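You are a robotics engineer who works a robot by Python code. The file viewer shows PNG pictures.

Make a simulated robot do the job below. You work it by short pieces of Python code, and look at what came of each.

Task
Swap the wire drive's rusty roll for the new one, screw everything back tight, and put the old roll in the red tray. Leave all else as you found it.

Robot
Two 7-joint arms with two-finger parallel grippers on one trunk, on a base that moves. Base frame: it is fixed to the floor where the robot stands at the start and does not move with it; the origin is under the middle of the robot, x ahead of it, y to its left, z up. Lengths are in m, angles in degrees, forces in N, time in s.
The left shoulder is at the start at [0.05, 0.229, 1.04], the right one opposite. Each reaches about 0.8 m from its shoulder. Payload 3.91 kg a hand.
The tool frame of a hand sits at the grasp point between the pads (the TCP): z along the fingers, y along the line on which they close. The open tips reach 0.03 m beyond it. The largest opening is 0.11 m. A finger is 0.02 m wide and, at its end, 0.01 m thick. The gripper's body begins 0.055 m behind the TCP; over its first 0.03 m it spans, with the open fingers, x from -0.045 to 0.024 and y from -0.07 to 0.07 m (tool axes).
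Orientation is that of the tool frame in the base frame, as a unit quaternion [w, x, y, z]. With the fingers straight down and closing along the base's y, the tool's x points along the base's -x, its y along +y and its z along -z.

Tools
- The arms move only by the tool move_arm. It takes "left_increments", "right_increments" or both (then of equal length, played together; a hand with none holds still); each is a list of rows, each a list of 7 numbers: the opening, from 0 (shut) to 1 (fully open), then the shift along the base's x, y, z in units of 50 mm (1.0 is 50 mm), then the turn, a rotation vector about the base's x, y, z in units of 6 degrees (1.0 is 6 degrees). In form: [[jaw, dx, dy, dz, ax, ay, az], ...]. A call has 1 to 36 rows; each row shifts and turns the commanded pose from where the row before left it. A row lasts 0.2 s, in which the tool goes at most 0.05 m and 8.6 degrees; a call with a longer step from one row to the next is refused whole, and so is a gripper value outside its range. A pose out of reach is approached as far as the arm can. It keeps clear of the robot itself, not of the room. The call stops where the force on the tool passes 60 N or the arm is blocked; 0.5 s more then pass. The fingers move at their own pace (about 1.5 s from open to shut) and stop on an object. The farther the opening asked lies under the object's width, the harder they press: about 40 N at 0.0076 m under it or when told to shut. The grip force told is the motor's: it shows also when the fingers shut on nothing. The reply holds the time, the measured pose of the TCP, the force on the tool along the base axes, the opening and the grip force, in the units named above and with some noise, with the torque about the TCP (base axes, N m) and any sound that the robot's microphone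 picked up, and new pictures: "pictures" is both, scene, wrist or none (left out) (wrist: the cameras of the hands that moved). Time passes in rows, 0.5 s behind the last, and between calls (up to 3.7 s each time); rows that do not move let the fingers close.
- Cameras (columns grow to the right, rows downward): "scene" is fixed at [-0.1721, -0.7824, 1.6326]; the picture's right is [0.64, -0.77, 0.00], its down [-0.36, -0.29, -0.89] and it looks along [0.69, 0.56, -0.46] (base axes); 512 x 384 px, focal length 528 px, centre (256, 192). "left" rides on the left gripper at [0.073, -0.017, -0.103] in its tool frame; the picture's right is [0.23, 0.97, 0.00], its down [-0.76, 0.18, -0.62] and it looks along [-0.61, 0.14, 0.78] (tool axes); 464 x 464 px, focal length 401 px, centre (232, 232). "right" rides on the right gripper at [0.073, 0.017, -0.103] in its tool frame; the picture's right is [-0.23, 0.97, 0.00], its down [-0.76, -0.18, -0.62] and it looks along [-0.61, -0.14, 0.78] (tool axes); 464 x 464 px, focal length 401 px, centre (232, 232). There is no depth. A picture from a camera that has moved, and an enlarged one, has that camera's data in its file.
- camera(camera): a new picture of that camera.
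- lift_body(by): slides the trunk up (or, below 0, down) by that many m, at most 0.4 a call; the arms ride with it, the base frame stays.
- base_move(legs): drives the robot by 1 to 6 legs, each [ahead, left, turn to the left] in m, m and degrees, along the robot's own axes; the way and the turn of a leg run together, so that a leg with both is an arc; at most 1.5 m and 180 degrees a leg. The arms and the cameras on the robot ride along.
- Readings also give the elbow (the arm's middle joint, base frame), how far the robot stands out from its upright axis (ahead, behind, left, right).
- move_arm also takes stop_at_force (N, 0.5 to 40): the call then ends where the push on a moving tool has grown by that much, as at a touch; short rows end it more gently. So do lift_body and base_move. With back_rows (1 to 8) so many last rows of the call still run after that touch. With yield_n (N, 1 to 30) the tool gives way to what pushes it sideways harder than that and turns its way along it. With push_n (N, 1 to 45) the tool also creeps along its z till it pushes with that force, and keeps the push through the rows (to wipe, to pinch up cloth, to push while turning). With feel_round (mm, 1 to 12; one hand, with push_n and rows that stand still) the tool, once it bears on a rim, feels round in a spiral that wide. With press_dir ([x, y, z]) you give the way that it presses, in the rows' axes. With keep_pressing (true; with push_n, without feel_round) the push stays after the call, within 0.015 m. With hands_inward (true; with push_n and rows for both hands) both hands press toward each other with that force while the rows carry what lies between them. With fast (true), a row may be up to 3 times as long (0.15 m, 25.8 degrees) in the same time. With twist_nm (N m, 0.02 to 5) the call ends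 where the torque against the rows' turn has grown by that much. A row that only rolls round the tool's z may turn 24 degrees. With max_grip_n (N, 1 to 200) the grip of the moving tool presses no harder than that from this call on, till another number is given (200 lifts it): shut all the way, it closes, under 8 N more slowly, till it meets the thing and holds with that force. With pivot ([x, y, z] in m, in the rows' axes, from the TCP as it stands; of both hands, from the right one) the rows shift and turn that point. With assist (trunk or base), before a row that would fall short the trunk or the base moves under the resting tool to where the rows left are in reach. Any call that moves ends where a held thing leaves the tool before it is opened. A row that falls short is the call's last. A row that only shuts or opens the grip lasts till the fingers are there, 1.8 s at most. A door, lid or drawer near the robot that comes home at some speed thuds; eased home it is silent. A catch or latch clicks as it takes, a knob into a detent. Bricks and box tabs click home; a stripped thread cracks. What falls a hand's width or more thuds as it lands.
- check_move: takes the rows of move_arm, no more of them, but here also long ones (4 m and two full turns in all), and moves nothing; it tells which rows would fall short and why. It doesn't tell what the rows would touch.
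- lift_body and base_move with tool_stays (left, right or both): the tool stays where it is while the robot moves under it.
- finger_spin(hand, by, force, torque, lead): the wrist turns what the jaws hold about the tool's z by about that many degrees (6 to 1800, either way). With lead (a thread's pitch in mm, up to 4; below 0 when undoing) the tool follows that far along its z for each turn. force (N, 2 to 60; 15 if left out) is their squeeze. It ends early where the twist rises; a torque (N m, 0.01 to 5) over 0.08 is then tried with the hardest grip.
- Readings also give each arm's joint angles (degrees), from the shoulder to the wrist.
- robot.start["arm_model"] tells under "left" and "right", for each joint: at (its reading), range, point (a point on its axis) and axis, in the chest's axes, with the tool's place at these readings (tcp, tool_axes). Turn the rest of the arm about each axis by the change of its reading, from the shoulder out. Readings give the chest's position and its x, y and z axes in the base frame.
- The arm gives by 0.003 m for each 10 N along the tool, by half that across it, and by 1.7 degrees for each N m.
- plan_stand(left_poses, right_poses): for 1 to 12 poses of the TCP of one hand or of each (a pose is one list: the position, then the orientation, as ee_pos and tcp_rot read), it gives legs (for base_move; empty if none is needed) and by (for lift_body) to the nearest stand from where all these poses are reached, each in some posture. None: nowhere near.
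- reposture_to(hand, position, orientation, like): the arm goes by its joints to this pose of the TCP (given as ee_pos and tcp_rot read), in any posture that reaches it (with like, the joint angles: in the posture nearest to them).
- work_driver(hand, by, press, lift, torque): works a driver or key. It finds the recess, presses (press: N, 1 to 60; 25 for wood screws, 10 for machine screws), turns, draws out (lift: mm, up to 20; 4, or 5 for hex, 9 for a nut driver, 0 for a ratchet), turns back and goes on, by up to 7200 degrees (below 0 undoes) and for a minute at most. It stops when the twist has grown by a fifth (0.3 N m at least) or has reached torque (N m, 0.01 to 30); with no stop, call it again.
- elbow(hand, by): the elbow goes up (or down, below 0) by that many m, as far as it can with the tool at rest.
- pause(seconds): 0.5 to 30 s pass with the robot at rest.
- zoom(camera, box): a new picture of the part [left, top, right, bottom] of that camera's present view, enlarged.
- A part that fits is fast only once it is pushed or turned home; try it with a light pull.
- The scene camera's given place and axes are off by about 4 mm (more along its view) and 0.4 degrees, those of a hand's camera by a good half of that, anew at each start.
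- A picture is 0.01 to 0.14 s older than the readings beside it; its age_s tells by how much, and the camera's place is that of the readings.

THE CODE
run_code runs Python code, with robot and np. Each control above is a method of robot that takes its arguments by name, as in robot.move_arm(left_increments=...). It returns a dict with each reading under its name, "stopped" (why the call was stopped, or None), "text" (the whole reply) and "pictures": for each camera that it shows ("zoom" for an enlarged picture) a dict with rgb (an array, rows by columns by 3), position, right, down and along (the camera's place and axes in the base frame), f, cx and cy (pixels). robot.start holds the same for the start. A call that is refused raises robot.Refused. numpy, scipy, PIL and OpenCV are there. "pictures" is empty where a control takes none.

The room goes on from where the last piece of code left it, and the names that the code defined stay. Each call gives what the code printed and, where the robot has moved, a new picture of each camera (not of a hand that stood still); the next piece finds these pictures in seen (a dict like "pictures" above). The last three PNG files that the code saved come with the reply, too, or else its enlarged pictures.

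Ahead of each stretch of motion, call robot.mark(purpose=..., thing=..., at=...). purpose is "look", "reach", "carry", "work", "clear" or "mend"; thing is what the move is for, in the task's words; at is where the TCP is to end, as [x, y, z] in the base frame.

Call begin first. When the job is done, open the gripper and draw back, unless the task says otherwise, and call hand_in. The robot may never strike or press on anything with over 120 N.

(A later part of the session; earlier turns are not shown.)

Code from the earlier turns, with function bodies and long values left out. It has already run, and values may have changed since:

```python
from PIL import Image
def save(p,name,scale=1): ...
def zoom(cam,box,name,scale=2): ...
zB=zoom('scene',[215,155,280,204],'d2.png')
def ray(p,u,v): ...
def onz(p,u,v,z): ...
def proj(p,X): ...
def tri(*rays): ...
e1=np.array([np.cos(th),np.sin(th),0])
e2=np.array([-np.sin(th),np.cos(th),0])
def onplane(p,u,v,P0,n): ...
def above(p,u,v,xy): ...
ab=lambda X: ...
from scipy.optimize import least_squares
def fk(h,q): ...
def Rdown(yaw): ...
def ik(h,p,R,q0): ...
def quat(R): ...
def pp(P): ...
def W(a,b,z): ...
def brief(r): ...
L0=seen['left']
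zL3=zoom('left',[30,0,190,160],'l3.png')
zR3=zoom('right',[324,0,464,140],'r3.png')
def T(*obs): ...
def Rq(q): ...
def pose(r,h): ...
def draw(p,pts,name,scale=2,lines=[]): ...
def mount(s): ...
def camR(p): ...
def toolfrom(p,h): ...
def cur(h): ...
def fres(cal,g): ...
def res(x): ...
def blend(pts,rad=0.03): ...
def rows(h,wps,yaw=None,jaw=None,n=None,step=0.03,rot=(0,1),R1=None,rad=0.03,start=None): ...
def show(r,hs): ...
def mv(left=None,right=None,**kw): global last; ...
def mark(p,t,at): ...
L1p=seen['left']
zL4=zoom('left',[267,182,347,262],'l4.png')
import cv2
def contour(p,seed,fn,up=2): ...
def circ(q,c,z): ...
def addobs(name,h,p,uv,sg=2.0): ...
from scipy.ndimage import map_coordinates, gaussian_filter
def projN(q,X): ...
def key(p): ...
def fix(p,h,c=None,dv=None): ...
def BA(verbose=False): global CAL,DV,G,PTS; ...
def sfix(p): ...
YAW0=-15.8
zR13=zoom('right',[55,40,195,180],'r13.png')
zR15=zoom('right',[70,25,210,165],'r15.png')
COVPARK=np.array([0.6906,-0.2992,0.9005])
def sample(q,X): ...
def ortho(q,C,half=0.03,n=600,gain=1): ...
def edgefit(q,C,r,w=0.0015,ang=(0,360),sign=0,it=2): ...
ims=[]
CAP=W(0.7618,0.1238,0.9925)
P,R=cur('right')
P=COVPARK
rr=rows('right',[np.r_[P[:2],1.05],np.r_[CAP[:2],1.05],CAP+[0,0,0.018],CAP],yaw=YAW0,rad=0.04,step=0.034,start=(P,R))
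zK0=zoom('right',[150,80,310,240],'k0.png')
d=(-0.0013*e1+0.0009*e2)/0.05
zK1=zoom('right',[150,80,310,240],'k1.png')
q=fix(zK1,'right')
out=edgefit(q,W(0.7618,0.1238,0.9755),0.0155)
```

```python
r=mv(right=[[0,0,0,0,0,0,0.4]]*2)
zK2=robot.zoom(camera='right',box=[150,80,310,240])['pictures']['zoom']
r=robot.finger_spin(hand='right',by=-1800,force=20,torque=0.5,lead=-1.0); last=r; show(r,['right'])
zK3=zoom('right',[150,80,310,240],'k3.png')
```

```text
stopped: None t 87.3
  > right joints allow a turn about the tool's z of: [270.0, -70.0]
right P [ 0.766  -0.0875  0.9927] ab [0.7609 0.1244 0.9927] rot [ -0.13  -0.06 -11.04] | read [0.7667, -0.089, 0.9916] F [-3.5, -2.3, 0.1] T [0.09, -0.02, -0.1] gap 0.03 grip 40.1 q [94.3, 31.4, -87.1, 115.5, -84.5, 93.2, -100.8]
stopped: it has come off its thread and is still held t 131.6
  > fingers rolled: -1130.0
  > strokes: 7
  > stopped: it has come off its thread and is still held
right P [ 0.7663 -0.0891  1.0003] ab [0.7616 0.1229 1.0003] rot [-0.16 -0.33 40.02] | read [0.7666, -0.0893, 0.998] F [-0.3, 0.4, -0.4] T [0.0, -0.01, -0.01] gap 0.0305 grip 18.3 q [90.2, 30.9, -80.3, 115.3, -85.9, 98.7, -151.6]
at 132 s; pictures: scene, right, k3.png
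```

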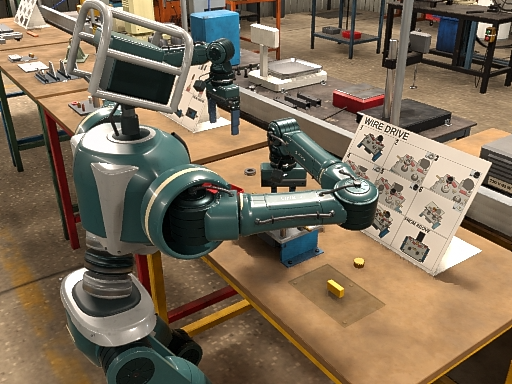

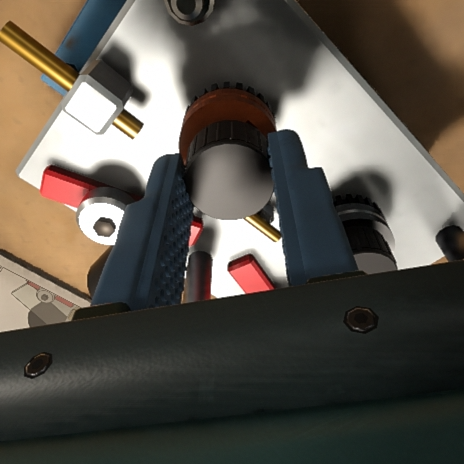

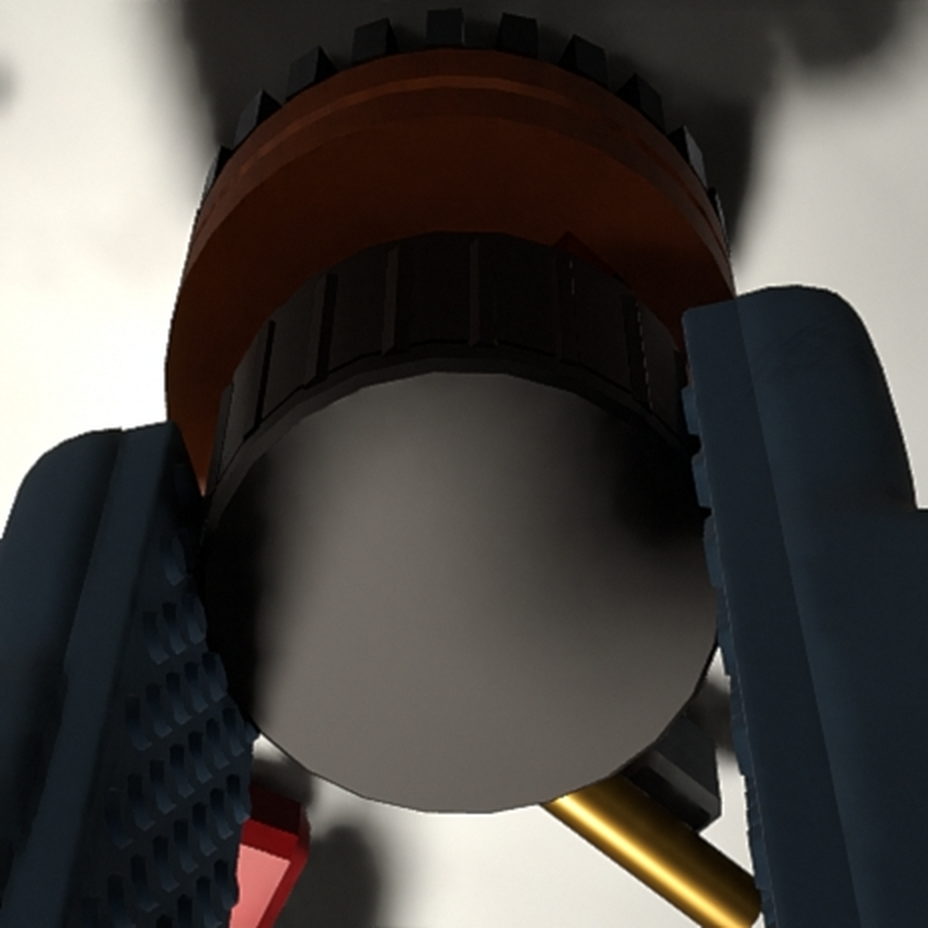

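```python
CAP_OFF=(np.array([0.7665,-0.0892,0.9992]),40.0); CAP_REF=robot.camera(camera='right')['pictures']['right']
P,R=cur('right')
WAIT=W(0.745,-0.13,0.97); PRE=W(0.7615,0.1238,1.022)
rr=rows('right',[P+[0,0,0.055],np.r_[WAIT[:2],1.055],WAIT],jaw=0,rad=0.022,n=18)
ll=[[1,0,0,0,0,0,0]]*3+rows('left',[PRE+[0,0,0.06],PRE],yaw=YAW0-90,jaw=0.054/0.11,n=17,rad=0.08)
rr=rr+[[0,0,0,0,0,0,0]]*2
print(np.array(rr)[:5].round(2),robot.check_move(left_increments=ll,right_increments=rr)['text'])
```

```text
[[ 0.    0.    0.    0.15  0.    0.    0.  ]
 [ 0.    0.    0.    0.24  0.    0.    0.  ]
 [ 0.   -0.   -0.01  0.32  0.    0.    0.  ]
 [ 0.   -0.08 -0.23  0.28  0.    0.    0.  ]
 [ 0.   -0.15 -0.41  0.09  0.    0.    0.  ]] right hand would fall short: row 11, 12, 13, 14, 15, 16, 18 (row 11: joint 6, 7 at its end (1 is at the shoulder); short by 0.025 m and 0.0 degrees; another posture of the arm reaches the last pose; with assist the robot looks for a place from which the rows are in reach)
at 132 s; pictures: scene
```

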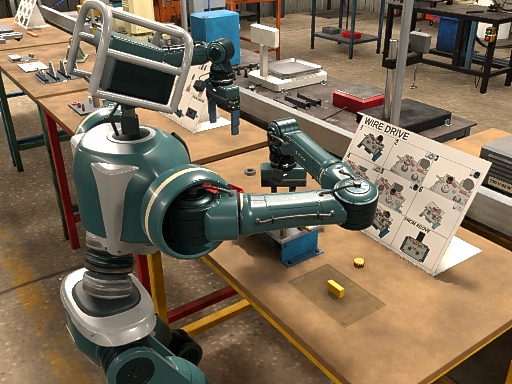

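```python
rr=rows('right',[P+[0,0,0.055],np.r_[WAIT[:2],1.055],WAIT],yaw=YAW0,jaw=0,rad=0.022,n=16,rot=(0.05,0.9))
ck=robot.check_move(right_increments=rr)['text']; print(ck)
if ck.startswith('every'):
    mark('carry','black cap nut',WAIT)
    r=mv(right=rr,max_grip_n=20)
    zS1=zoom('scene',[263,195,303,225],'s1.png')
    ll=rows('left',[PRE+[0,0,0.06],PRE],yaw=YAW0-90,jaw=0.054/0.11,n=17,rad=0.08)
    ck=robot.check_move(left_increments=ll)['text']; print(ck)
    if ck.startswith('every'):
        mark('reach','rusty roll',np.r_[PRE[:2],0.978])
        r=mv(left=ll)
        zL5=zoom('left',[160,50,320,210],'l5.png')
```

```text
every row is in reach
stopped: None t 135.3
  > right joints allow a turn about the tool's z of: [300.0, -30.0]
right P [ 0.6804 -0.3284  0.9691] ab [ 0.7441 -0.1307  0.9691] rot [ -0.07  -0.03 -15.88] | read [0.6806, -0.3282, 0.9694] F [0.4, 0.1, 0.6] T [0.03, 0.01, 0.0] gap 0.0305 grip 18.9 q [86.1, 78.1, -81.3, 123.1, -88.0, 94.5, -135.5]
every row is in reach
stopped: None t 139.1
  > left joints allow a turn about the tool's z of: [170.0, -200.0]
left P [ 0.7651 -0.0873  1.0212] ab [0.7599 0.1243 1.0212] rot [   0.28   -0.15 -105.88] | read [0.7656, -0.0873, 1.0199] F [0.0, -0.2, -0.4] T [-0.01, -0.02, -0.02] gap 0.0537 grip 0.0 q [105.7, 2.4, -93.0, 92.5, 105.3, -87.2, -0.1]
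at 139 s; pictures: scene, right, left, s1.png, l5.png
```

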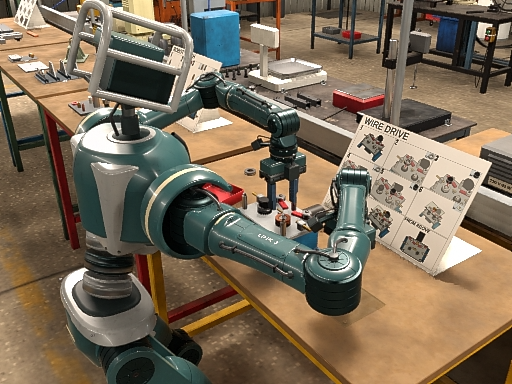

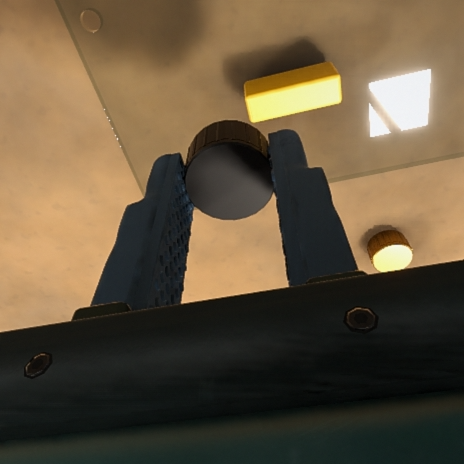

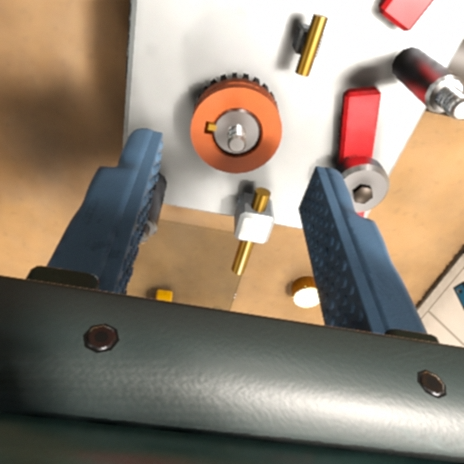

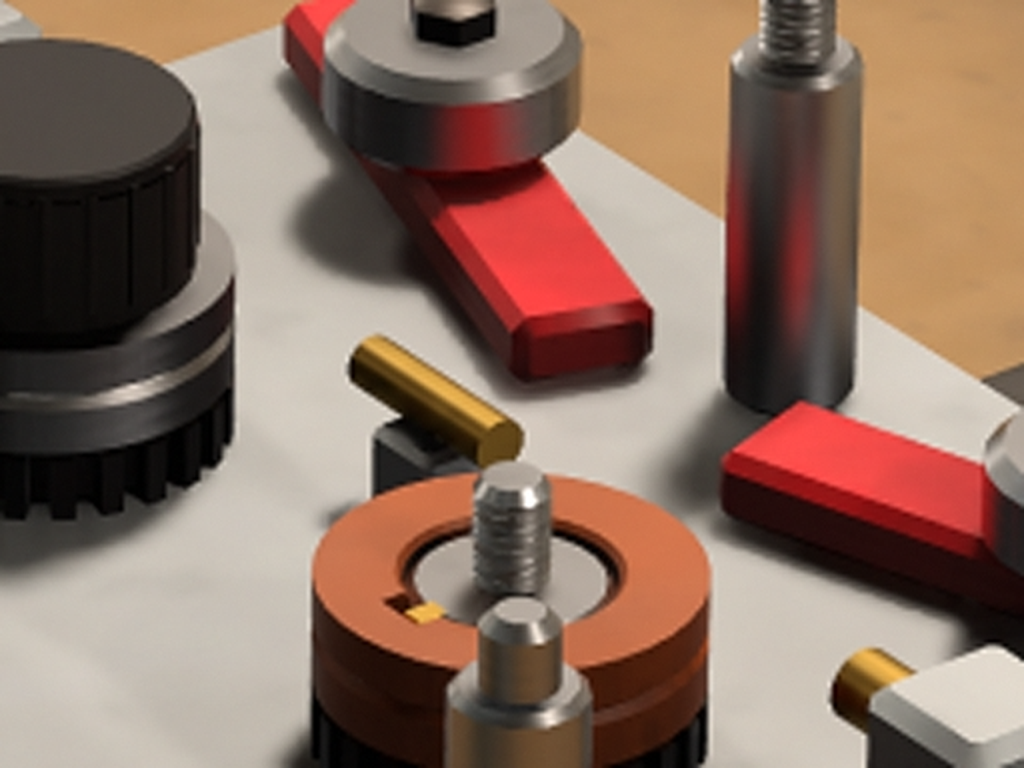

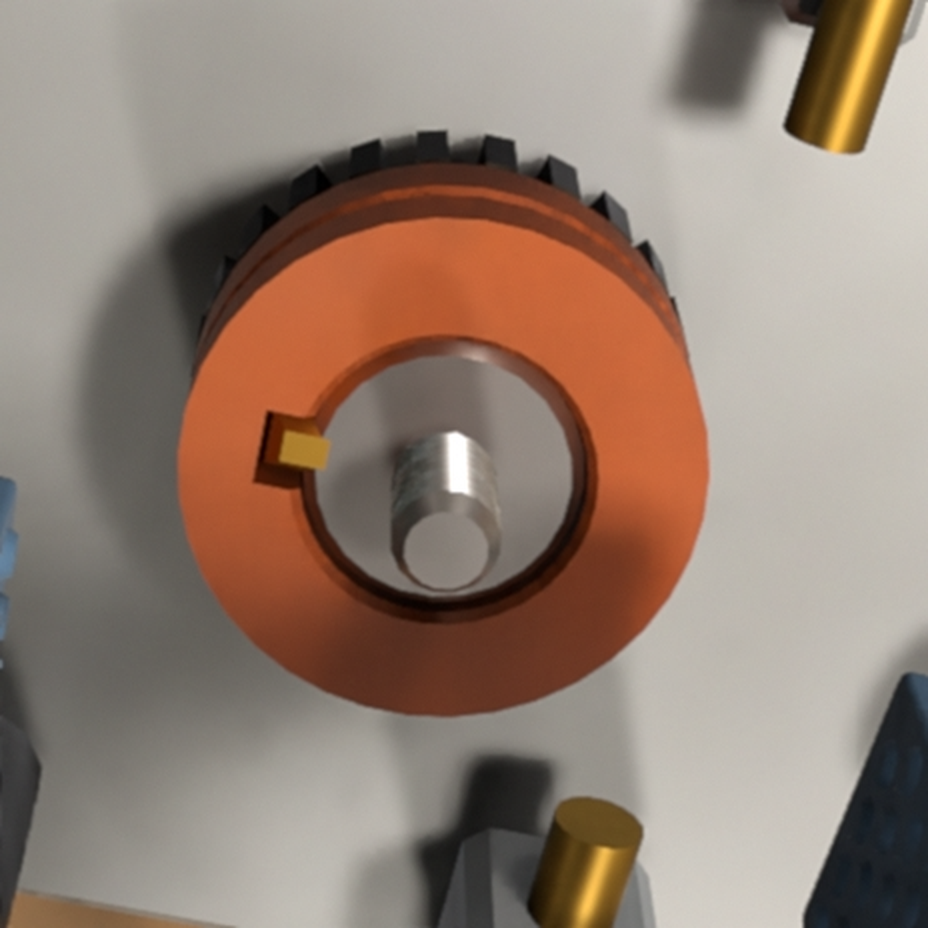

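```python
q=fix(zL5,'left')
for z in [0.955,0.957,0.959]:
    out=edgefit(q,W(0.7615,0.1238,z),0.02,w=0.002); print(out,ab(out[0]),q['R'].T@(out[0]-q['P']))
C=edgefit(q,W(0.7615,0.1238,0.957),0.02,w=0.002)[0]
def head(v): return np.degrees(np.arctan2(v[1],v[0]))
kw=(onz(q,268/2,410/2,0.957)+onz(q,254/2,482/2,0.957))/2; print('keyway',head(kw-C),np.linalg.norm(kw-C),np.linalg.norm(onz(q,268/2,410/2,0.957)-onz(q,254/2,482/2,0.957)))
k=onz(q,304/2,450/2,0.956); print('key',head(k-C))
print('stud top',above(q,446/2,552/2,C))
zL6=zoom('left',[244,0,464,220],'l6.png'); draw(fix(zL6,'left'),list(PTS.values()),'l6.png')
zL7=zoom('left',[110,90,350,330],'l7.png')
q=fix(zL4,'left'); Cn=edgefit(q,[1.0655,0.273,0.8735],0.02); print(Cn); Cn=Cn[0]
kw=(onz(q,315/2,515/2,Cn[2])+onz(q,330/2,557/2,Cn[2]))/2; print('new keyway',head(kw-Cn))
```

```text
(array([ 0.7661, -0.0885,  0.955 ]), np.float64(0.020203990516021987), array([443.2139, 484.1258]), np.float64(0.03145302606570588), np.int64(120)) [0.7612 0.1235 0.955 ] [-0.001   0.001   0.0662]
(array([ 0.7661, -0.0876,  0.957 ]), np.float64(0.01996118599083824), array([443.2106, 484.1025]), np.float64(0.03346581144179038), np.int64(120)) [0.761  0.1243 0.957 ] [-0.0001  0.0008  0.0642]
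(array([ 0.7661, -0.0866,  0.959 ]), np.float64(0.019716496934376552), array([443.249, 484.14 ]), np.float64(0.024227984414508172), np.int64(120)) [0.7608 0.1252 0.959 ] [0.0008 0.0006 0.0622]
keyway 164.8133239429925 0.013953888547109569 0.005812854968519273
key 164.9675822165156
stud top (array([ 0.7661, -0.0876,  0.9684]), [np.float64(3.031476977939811e-05), np.float64(3.0314769779618888e-05)])
(array([1.0655, 0.2734, 0.8735]), np.float64(0.020194069654084868), array([464.3512, 496.8964]), np.float64(0.037776013844718556), np.int64(120))
new keyway -72.62700083645349
at 139 s; pictures: l6.png, l7.png
```

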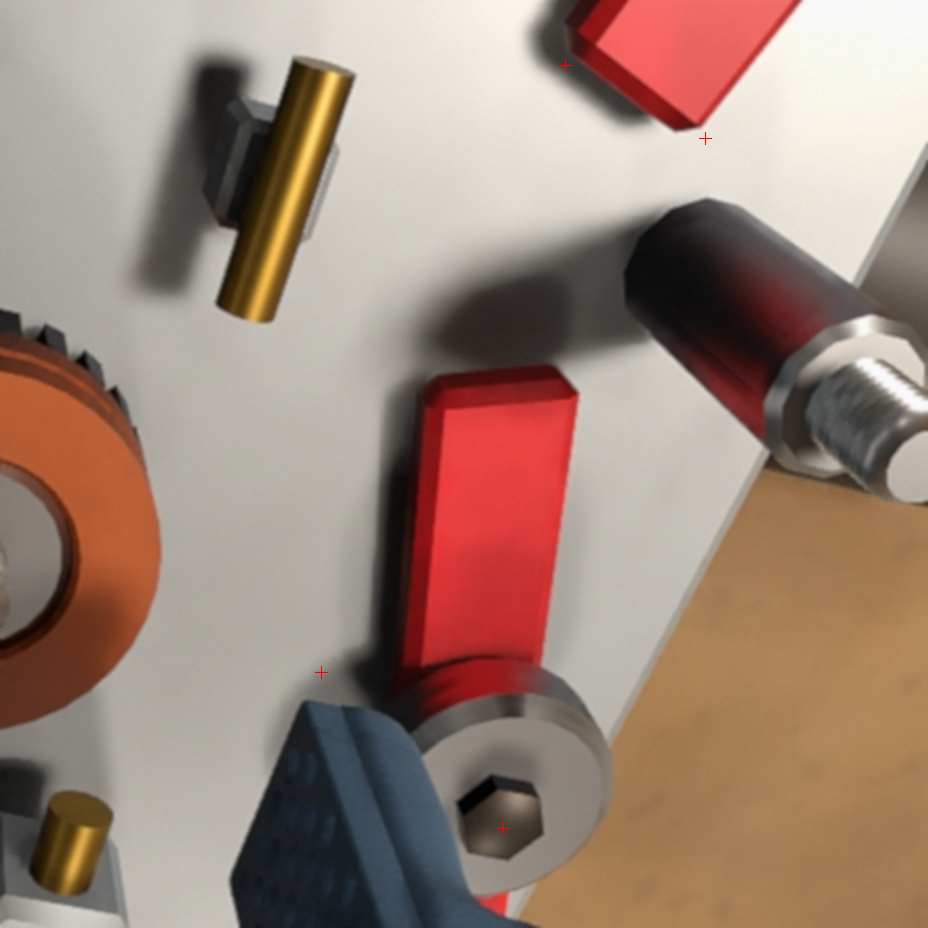

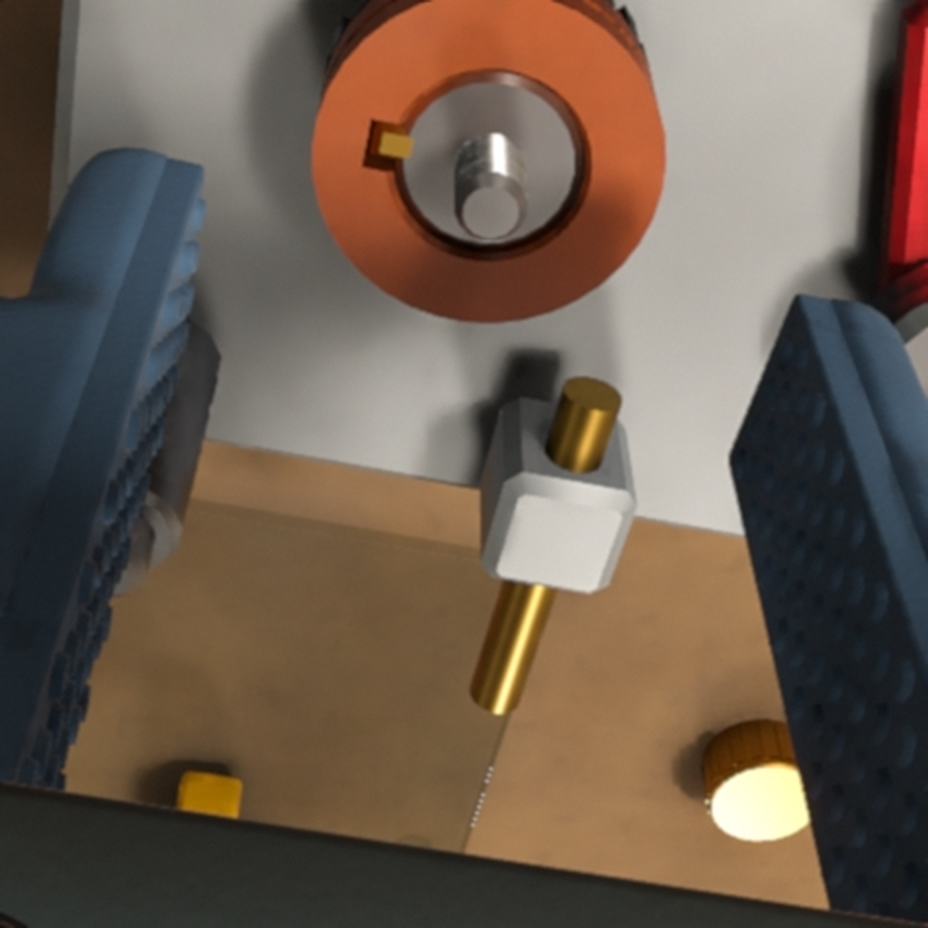

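```python
SH=np.array([0.7661,-0.0878,0.9565]); KEYHEAD=164.7
tg=SH+[0,0,0.0208]
r=mv(left=rows('left',[tg],yaw=YAW0-90,jaw=0.050/0.11,n=5))
zL8=zoom('left',[150,80,330,260],'l8.png')
def rollin(p,guess,z=None,r0=0.02):
    q=fix(p,'left'); C,rad,uv,e,n=edgefit(q,guess,0.02,w=0.002)
    o=q['position']; C2=o+(C-o)*r0/rad
    print('at given z',C,'r',round(rad*1000,2),'tool',(q['R'].T@(C-q['P'])*1000).round(2),'| by size',C2,'tool',(q['R'].T@(C2-q['P'])*1000).round(2),'fit',round(e,3),n)
    return q,C,C2
rollin(zL8,SH)
zS2=zoom('scene',[263,195,303,225],'s2.png')
```

```text
stopped: None t 140.5
  > left joints allow a turn about the tool's z of: [170.0, -200.0]
left P [ 0.7658 -0.0882  0.9784] ab [0.7609 0.1236 0.9784] rot [  -0.42   -0.04 -105.89] | read [0.7667, -0.089, 0.9776] F [-0.3, -1.3, -0.5] T [-0.01, 0.0, 0.0] gap 0.0496 grip 0.0 q [102.2, 2.4, -96.9, 93.6, 102.0, -82.7, 0.4]
at given z [ 0.7658 -0.0886  0.9565] r 20.06 tool [-0.2   0.19 21.94] | by size [ 0.7658 -0.0883  0.9569] tool [ 0.02  0.13 21.57] fit 0.035 120
at 140 s; pictures: scene, left, l8.png, s2.png
```

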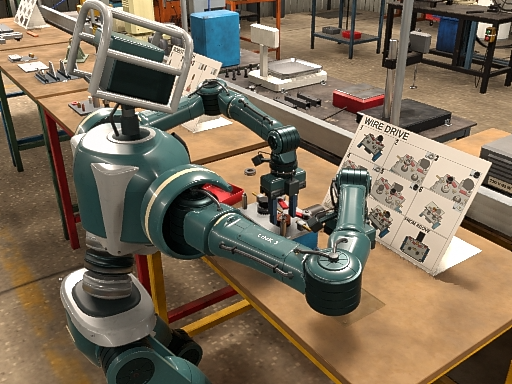

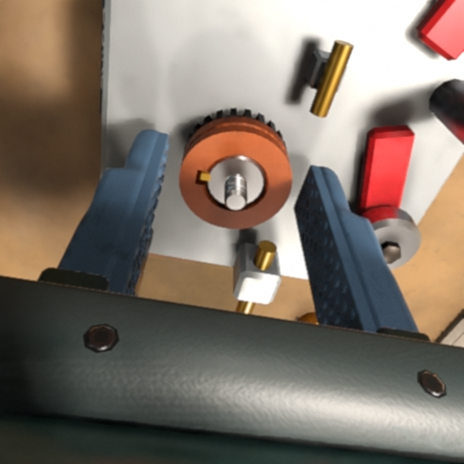

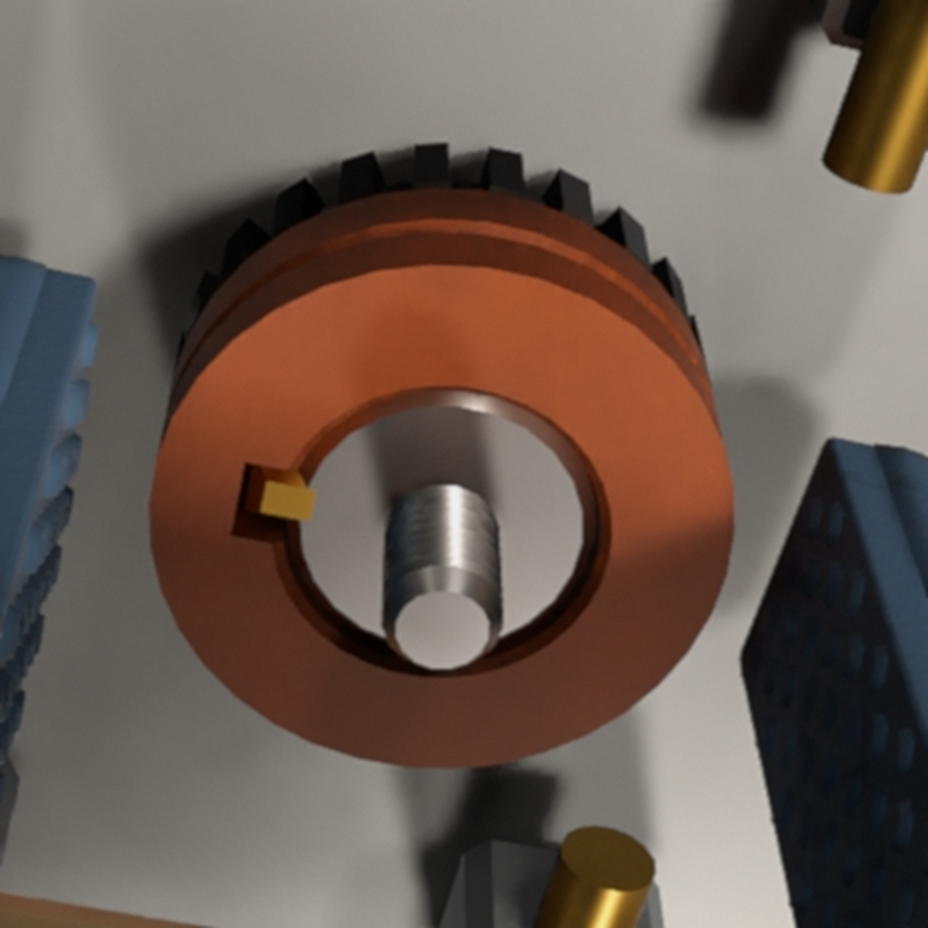

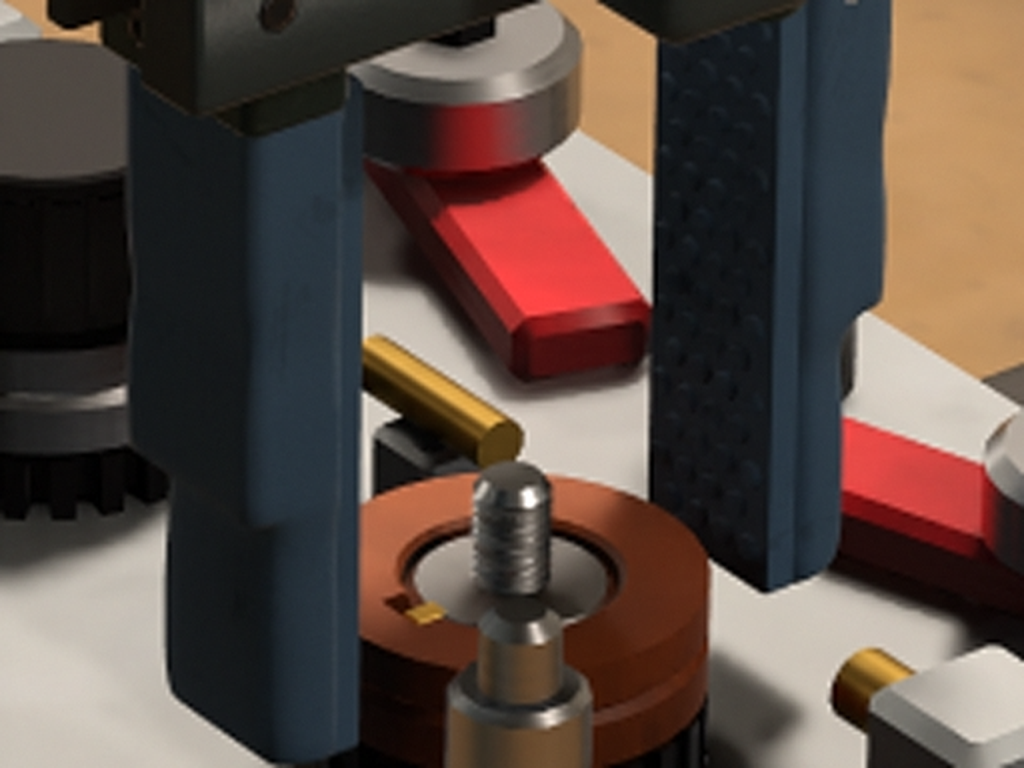

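```python
r=mv(left=[[0,0,0,-0.0008/0.05,0.2/6,0,0]]+[[0,0,0,0,0,0,0]]*2,max_grip_n=30)
zL9=zoom('left',[150,80,330,260],'l9.png'); rollin(zL9,SH); ROLL_POSE=cur('left')
mark('work','rusty roll',SH+[0,0,0.052])
r=mv(left=[[0,0,0,0.004/0.05,0,0,0]]*8,stop_at_force=15)
zL10=zoom('left',[150,60,330,240],'l10.png'); ROLL_POSE2=cur('left')
rollin(zL10,SH+[0,0,0.032])
zS3=zoom('scene',[263,195,303,225],'s3.png')
```

```text
stopped: None t 141.3
  > left joints allow a turn about the tool's z of: [170.0, -200.0]
left P [ 0.7674 -0.0867  0.9781] ab [0.762  0.1255 0.9781] rot [   0.07    0.43 -105.89] | read [0.768, -0.0861, 0.9776] F [-0.4, 0.3, -0.5] T [0.01, 0.01, 0.03] gap 0.0382 grip 27.1 q [102.2, 2.0, -97.1, 93.2, 102.1, -83.2, 0.2]
at given z [ 0.7669 -0.0879  0.9565] r 20.2 tool [-1.43  0.02 21.57] | by size [ 0.7669 -0.0872  0.9577] tool [-0.68 -0.16 20.35] fit 0.041 120
stopped: None t 143.4
  > left joints allow a turn about the tool's z of: [170.0, -200.0]
left P [ 0.7659 -0.088   1.0108] ab [0.7609 0.1239 1.0108] rot [   0.15    0.46 -105.75] | read [0.768, -0.0877, 1.0095] F [0.6, 0.4, -0.6] T [-0.01, -0.03, 0.03] gap 0.0382 grip 26.5 q [104.7, 2.3, -93.9, 92.3, 104.8, -86.6, -0.4]
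at given z [ 0.7655 -0.0896  0.9885] r 20.3 tool [-1.86  0.12 22.28] | by size [ 0.7655 -0.0885  0.9903] tool [-0.75 -0.15 20.46] fit 0.048 120
at 143 s; pictures: scene, left, l9.png, l10.png, s3.png
```

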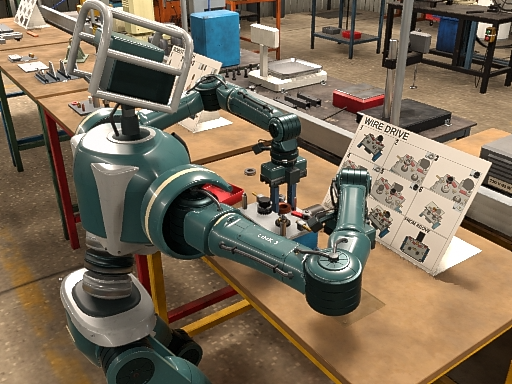

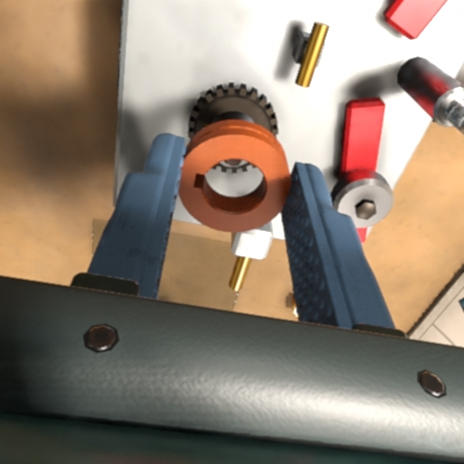

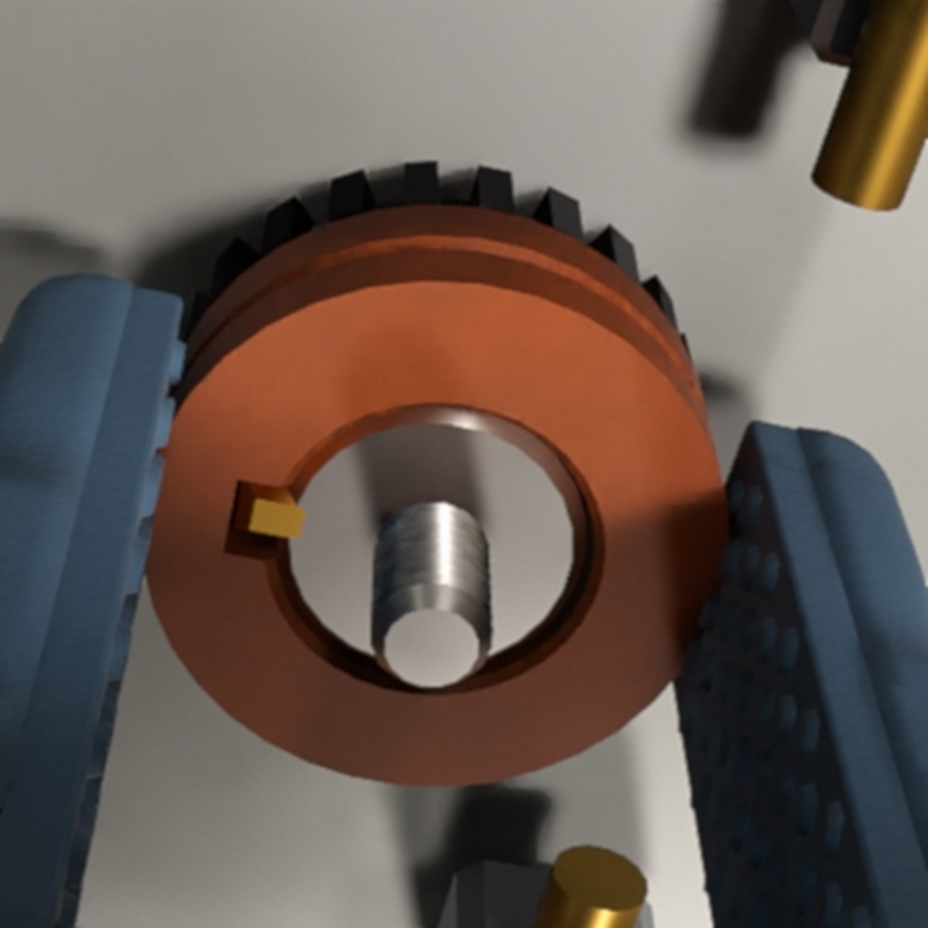

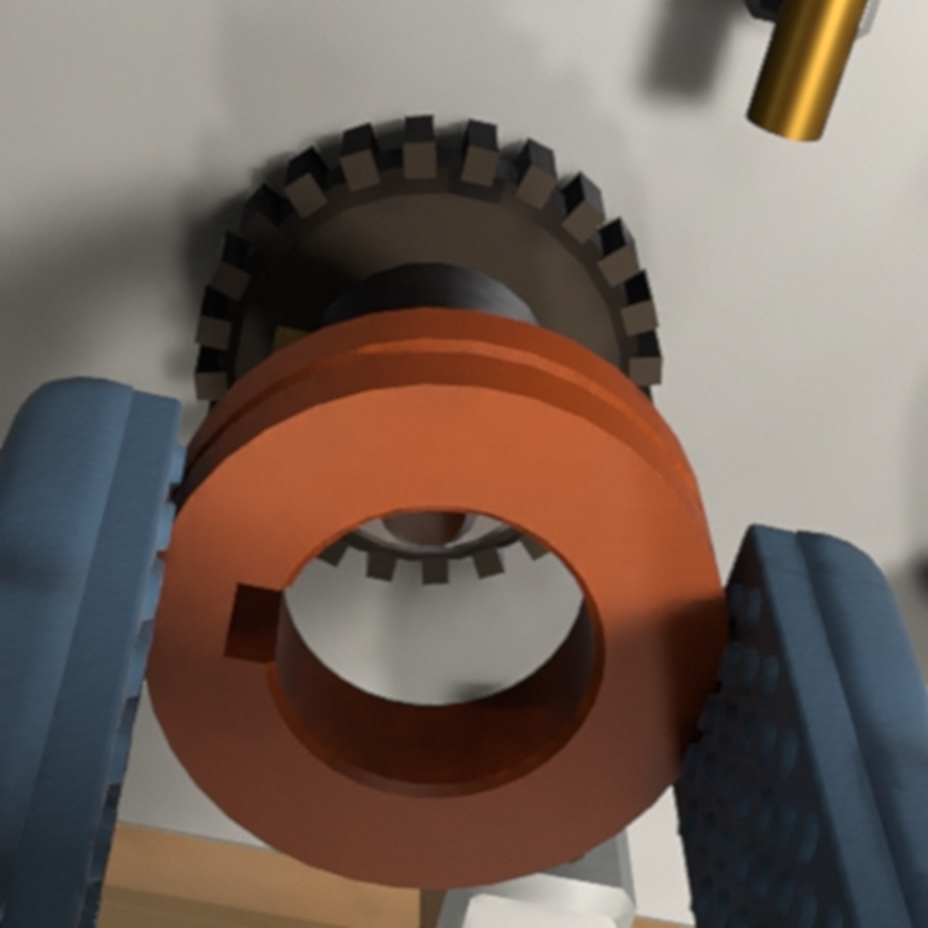

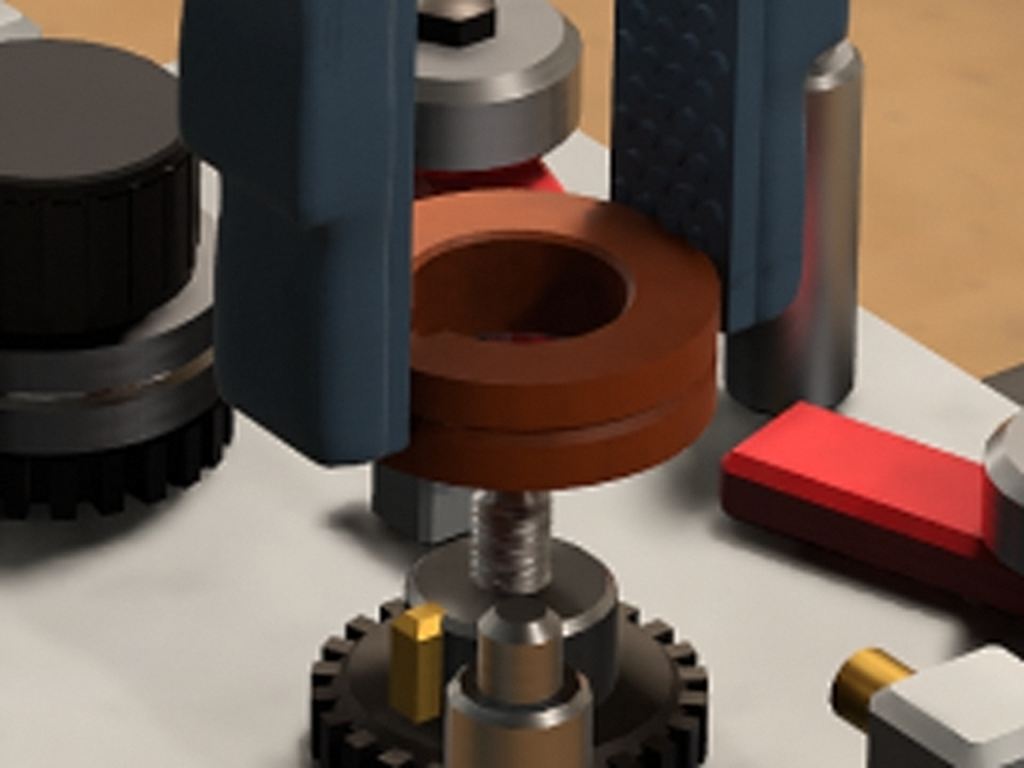

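```python
ROLL_REF2=robot.camera(camera='left')['pictures']['left']
q0_=fix(L0,'left'); q1_=fix(L1p,'left')
print(tri(ray(q0_,322,114),ray(q1_,193,100),ray(sfix(zB),465/2,548/2)))
cs=[ab(onz(q0_,u,v,0.897)) for u,v in [(331,15),(471,16),(320,116),(441,116)]]; print(cs,np.mean(cs,0))
c=np.mean(cs,0); TRAY=W(c[0],c[1],0.906)
P,R=cur('left')
ll=rows('left',[P+[0,0,0.04]+0.01*e2,np.r_[TRAY[:2],1.04],TRAY],yaw=-4,rad=0.04,rot=(0.03,0.95),n=22)
ck=robot.check_move(left_increments=ll)['text']; print(ck, abs(np.array(ll)).max(0))
if ck.startswith('every'):
    mark('carry','rusty roll',np.r_[TRAY[:2],0.897])
    r=mv(left=ll)
    r=mv(left=[[0,0,0,-0.0012/0.05,0,0,0]]*14,stop_at_force=3)
```

```text
(array([0.91  , 0.1645, 0.896 ]), [np.float64(0.0021424914887800735), np.float64(0.0013205539925245694), np.float64(0.0009132043071466727)])
[array([0.7217, 0.3764, 0.897 ]), array([0.6895, 0.5243, 0.897 ]), array([0.8313, 0.4046, 0.897 ]), array([0.798 , 0.5526, 0.897 ])] [0.7601 0.4644 0.897 ]
every row is in reach [0.     0.1612 0.5748 0.4741 0.0018 0.0051 1.1495]
stopped: None t 148.3
  > left joints allow a turn about the tool's z of: [240.0, -100.0]
left P [0.8627 0.24   0.9044] ab [0.7647 0.4659 0.9044] rot [-0.09  0.07 -4.07] | read [0.8621, 0.2408, 0.9052] F [-0.4, 0.0, -1.0] T [-0.01, 0.0, 0.02] gap 0.0382 grip 26.9 q [102.3, 64.4, -113.1, 122.7, 88.1, -77.1, 69.8]
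stopped: stopped in row 8 (left hand): the force on the tool changed by as much as was asked; the commanded pose now lies on the row's line, as far along as the tool got t 150.3
  > left joints allow a turn about the tool's z of: [240.0, -100.0]
  > stopped in row 8 (left hand): the force on the tool changed by as much as was asked; the commanded pose now lies on the row's line, as far along as the tool got
left P [0.8605 0.2393 0.8987] ab [0.7629 0.4645 0.8987] rot [-0.07  0.08 -4.22] | read [0.8616, 0.2385, 0.897] F [0.4, 0.3, -0.2] T [-0.01, 0.02, 0.0] gap 0.0382 grip 26.8 q [101.4, 64.1, -113.3, 122.5, 87.2, -76.2, 70.1]
at 150 s; pictures: scene, left
```

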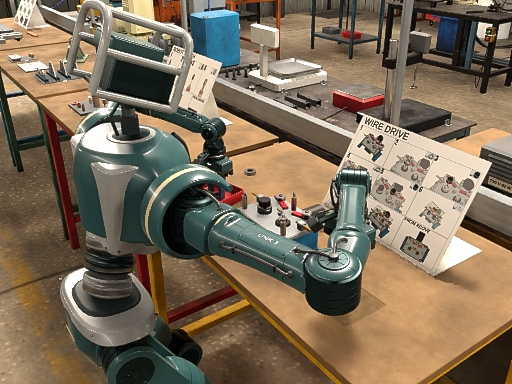

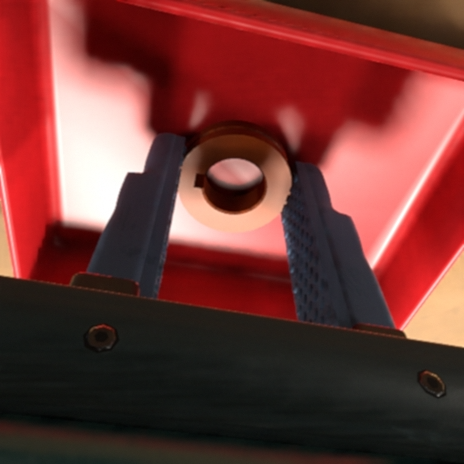

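```python
mark('clear','rusty roll',TRAY+[0,0,0.06])
r=mv(left=[[0.056/0.11,0,0,0,0,0,0]])
NEW=np.array([1.0645,0.273,0.8745])
P=np.array([0.861,0.239,0.898]); R=cur('left')[1]
ll=rows('left',[np.r_[P[:2],0.975],np.r_[NEW[:2],0.975],NEW+[0,0,0.042]],yaw=16.9,rad=0.03,start=(P,R),rot=(0.1,0.9))
ck=robot.check_move(left_increments=ll)['text']; print(ck,len(ll))
if ck.startswith('every'):
    mark('reach','new roll',NEW+[0,0,0.0205])
    r=mv(left=ll)
    zL11=zoom('left',[150,60,330,240],'l11.png'); q,C,C2=rollin(zL11,NEW)
```

```text
stopped: None t 150.9
  > left joints allow a turn about the tool's z of: [240.0, -100.0]
left P [0.8606 0.2393 0.8987] ab [0.7629 0.4646 0.8987] rot [-0.07  0.08 -4.21] | read [0.8616, 0.2385, 0.897] F [-0.6, -0.5, -0.3] T [-0.01, -0.01, -0.03] gap 0.0559 grip 0.1 q [101.3, 64.1, -113.3, 122.5, 87.2, -76.2, 70.1]
every row is in reach 15
stopped: None t 154.4
  > left joints allow a turn about the tool's z of: [220.0, -120.0]
left P [1.0637 0.2738 0.9187] ab [0.9489 0.5531 0.9187] rot [-0.02 -0.54 17.03] | read [1.0647, 0.2732, 0.9173] F [0.2, 0.3, -0.1] T [-0.02, 0.0, 0.01] gap 0.0559 grip 0.1 q [97.0, 47.4, -107.8, 70.6, 98.4, -79.3, 55.3]
at given z [1.0662 0.2742 0.8745] r 20.11 tool [-2.1  -0.29 44.26] | by size [1.0658 0.274  0.8753] tool [-1.7  -0.38 43.5 ] fit 0.039 120
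at 154 s; pictures: scene, left, l11.png
```

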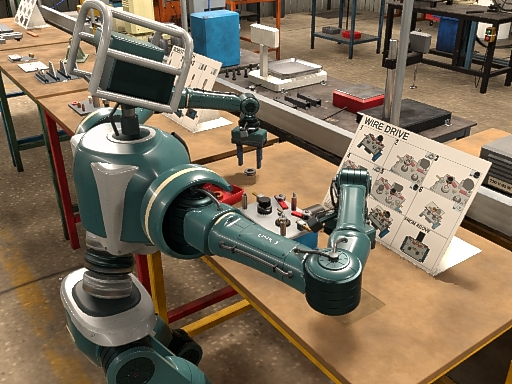

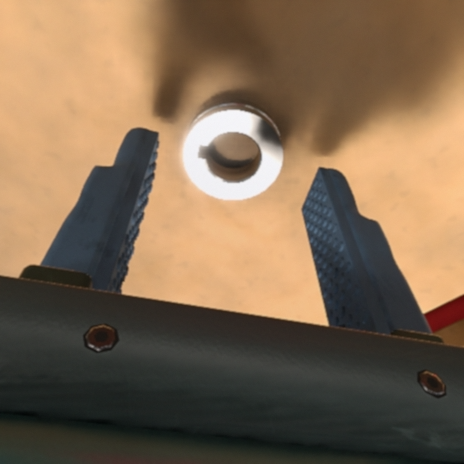

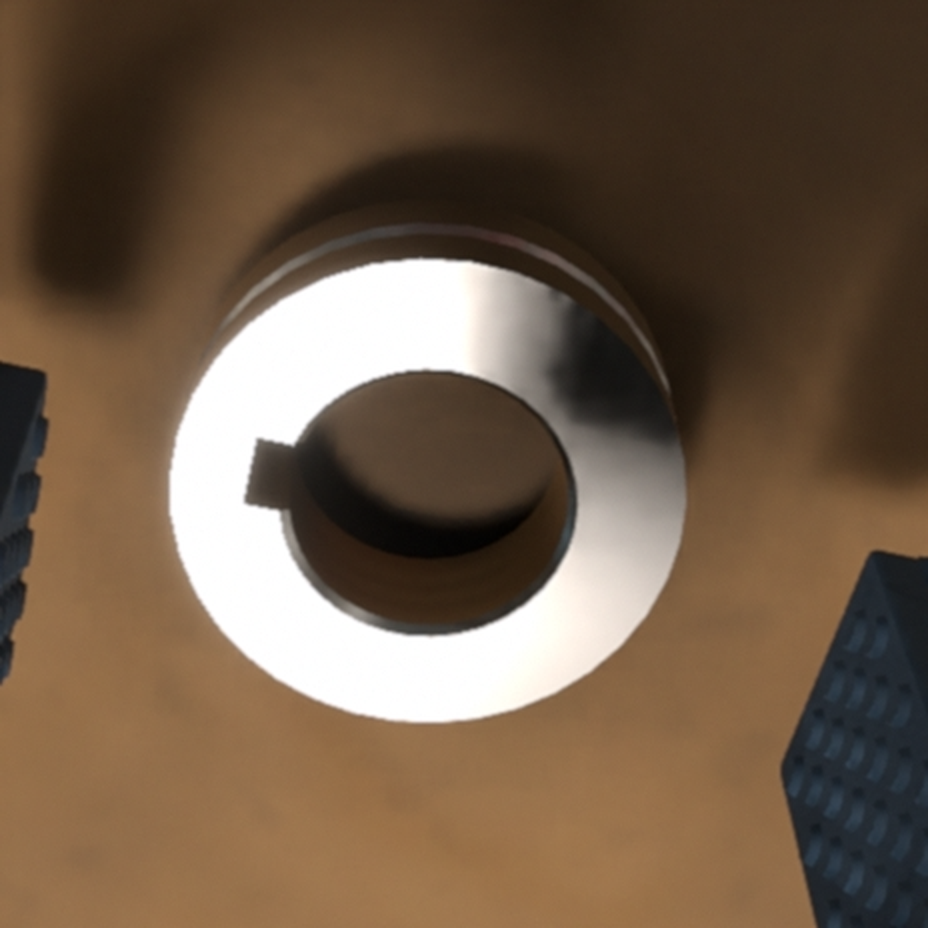

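```python
kw=(onz(q,257/2,438/2,C[2])+onz(q,245/2,503/2,C[2]))/2; print('new keyway',head(kw-C))
NEW=(C+C2)/2
tg=NEW+[0,0,0.0208]
r=mv(left=rows('left',[tg],yaw=head(kw-C)+89.5,jaw=0.050/0.11,n=4))
zL12=zoom('left',[150,80,330,260],'l12.png'); q,C,C2=rollin(zL12,NEW)
```

```text
new keyway -73.17077850400968
stopped: None t 155.5
  > left joints allow a turn about the tool's z of: [220.0, -120.0]
left P [1.0658 0.2742 0.8942] ab [0.9509 0.554  0.8942] rot [ 0.17  0.2  16.62] | read [1.0671, 0.2743, 0.8937] F [0.4, -0.8, 0.0] T [-0.03, 0.0, 0.0] gap 0.0502 grip 0.0 q [93.9, 46.2, -107.6, 68.2, 98.2, -77.6, 53.6]
at given z [1.0654 0.2738 0.8749] r 19.83 tool [ 0.46 -0.31 19.36] | by size [1.0659 0.2742 0.8739] tool [-0.16 -0.16 20.38] fit 0.035 120
at 155 s; pictures: scene, left, l12.png
```

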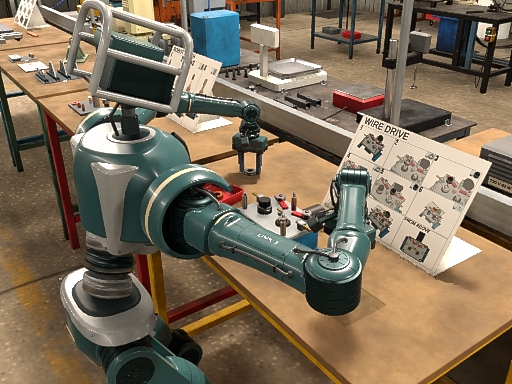

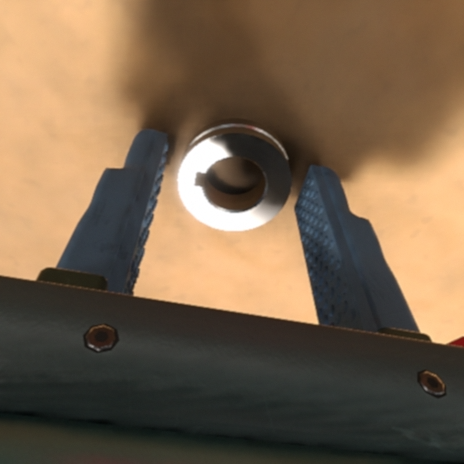

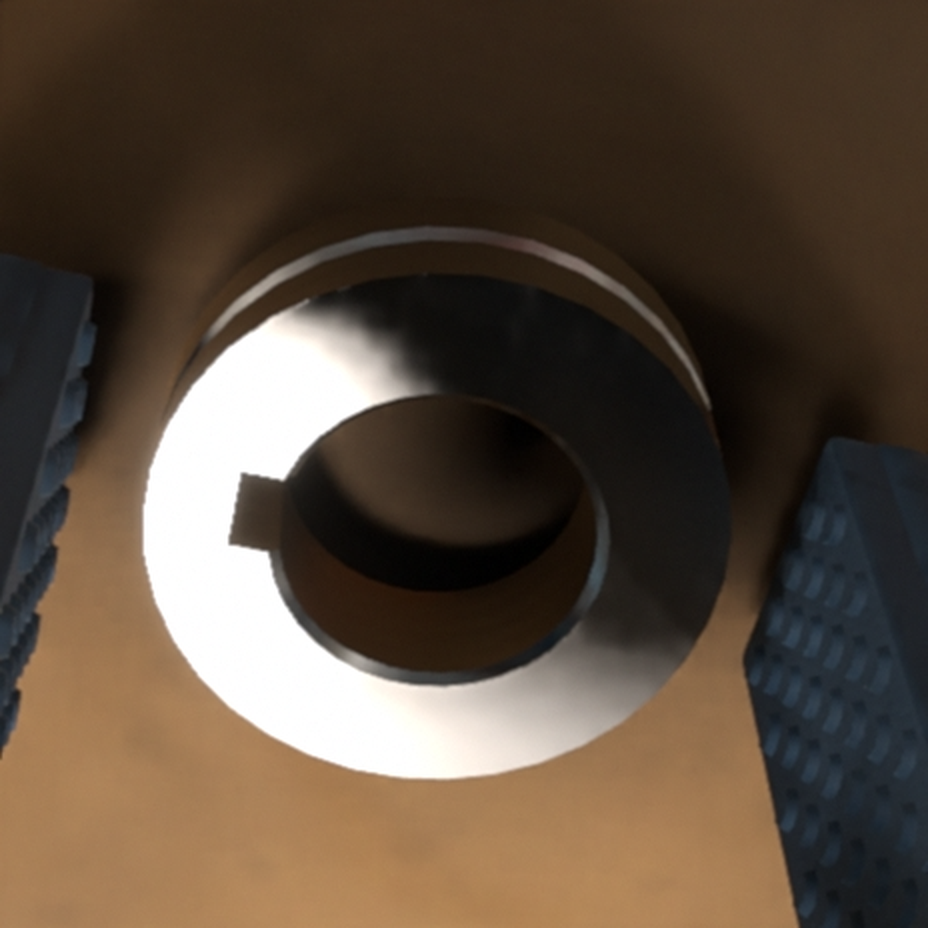

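```python
r=mv(left=[[0,0,0,0,0,0,0]]*2,max_grip_n=30)
HOV=np.array([0.7662,-0.088,1.0105])
P,R=cur('left')
ll=rows('left',[P+[0,0,0.06],W(0.87,0.38,1.05),np.r_[HOV[:2],1.05],HOV],yaw=YAW0-90,rad=0.03,rot=(0.06,0.92),n=26)
ck=robot.check_move(left_increments=ll)['text']; print(ck,abs(np.array(ll)).max(0))
if ck.startswith('every') and r['left_finger_gap']>0.035:
    mark('carry','new roll',SH+[0,0,0.0205])
    r=mv(left=ll)
    zL13=zoom('left',[150,60,330,240],'l13.png'); P,R=cur('left'); q,C,C2=rollin(zL13,P-[0,0,0.0204])
    zS4=zoom('scene',[263,195,303,225],'s4.png')
```

```text
stopped: None t 156.6
  > left joints allow a turn about the tool's z of: [220.0, -120.0]
left P [1.0658 0.274  0.8942] ab [0.9509 0.5539 0.8942] rot [ 0.19  0.16 16.61] | read [1.0671, 0.2742, 0.8937] F [0.9, 0.5, -0.5] T [0.01, -0.06, 0.03] gap 0.038 grip 27.3 q [93.9, 46.2, -107.7, 68.2, 98.2, -77.6, 53.6]
every row is in reach [0.     0.3814 0.4706 0.3248 0.0029 0.0007 1.2525]
stopped: None t 162.2
  > left joints allow a turn about the tool's z of: [170.0, -200.0]
left P [ 0.767  -0.0877  1.0106] ab [0.7619 0.1244 1.0106] rot [   0.05   -0.08 -105.65] | read [0.7658, -0.0895, 1.0104] F [-0.4, -0.6, -0.6] T [-0.03, -0.03, 0.0] gap 0.038 grip 27.7 q [104.7, 2.2, -93.8, 92.5, 104.5, -86.3, 0.1]
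at given z [ 0.7669 -0.0878  0.9902] r 20.04 tool [-0.07 -0.18 20.4 ] | by size [ 0.7669 -0.0876  0.9905] tool [ 0.07 -0.22 20.16] fit 0.075 120
at 162 s; pictures: scene, left, l13.png, s4.png
```

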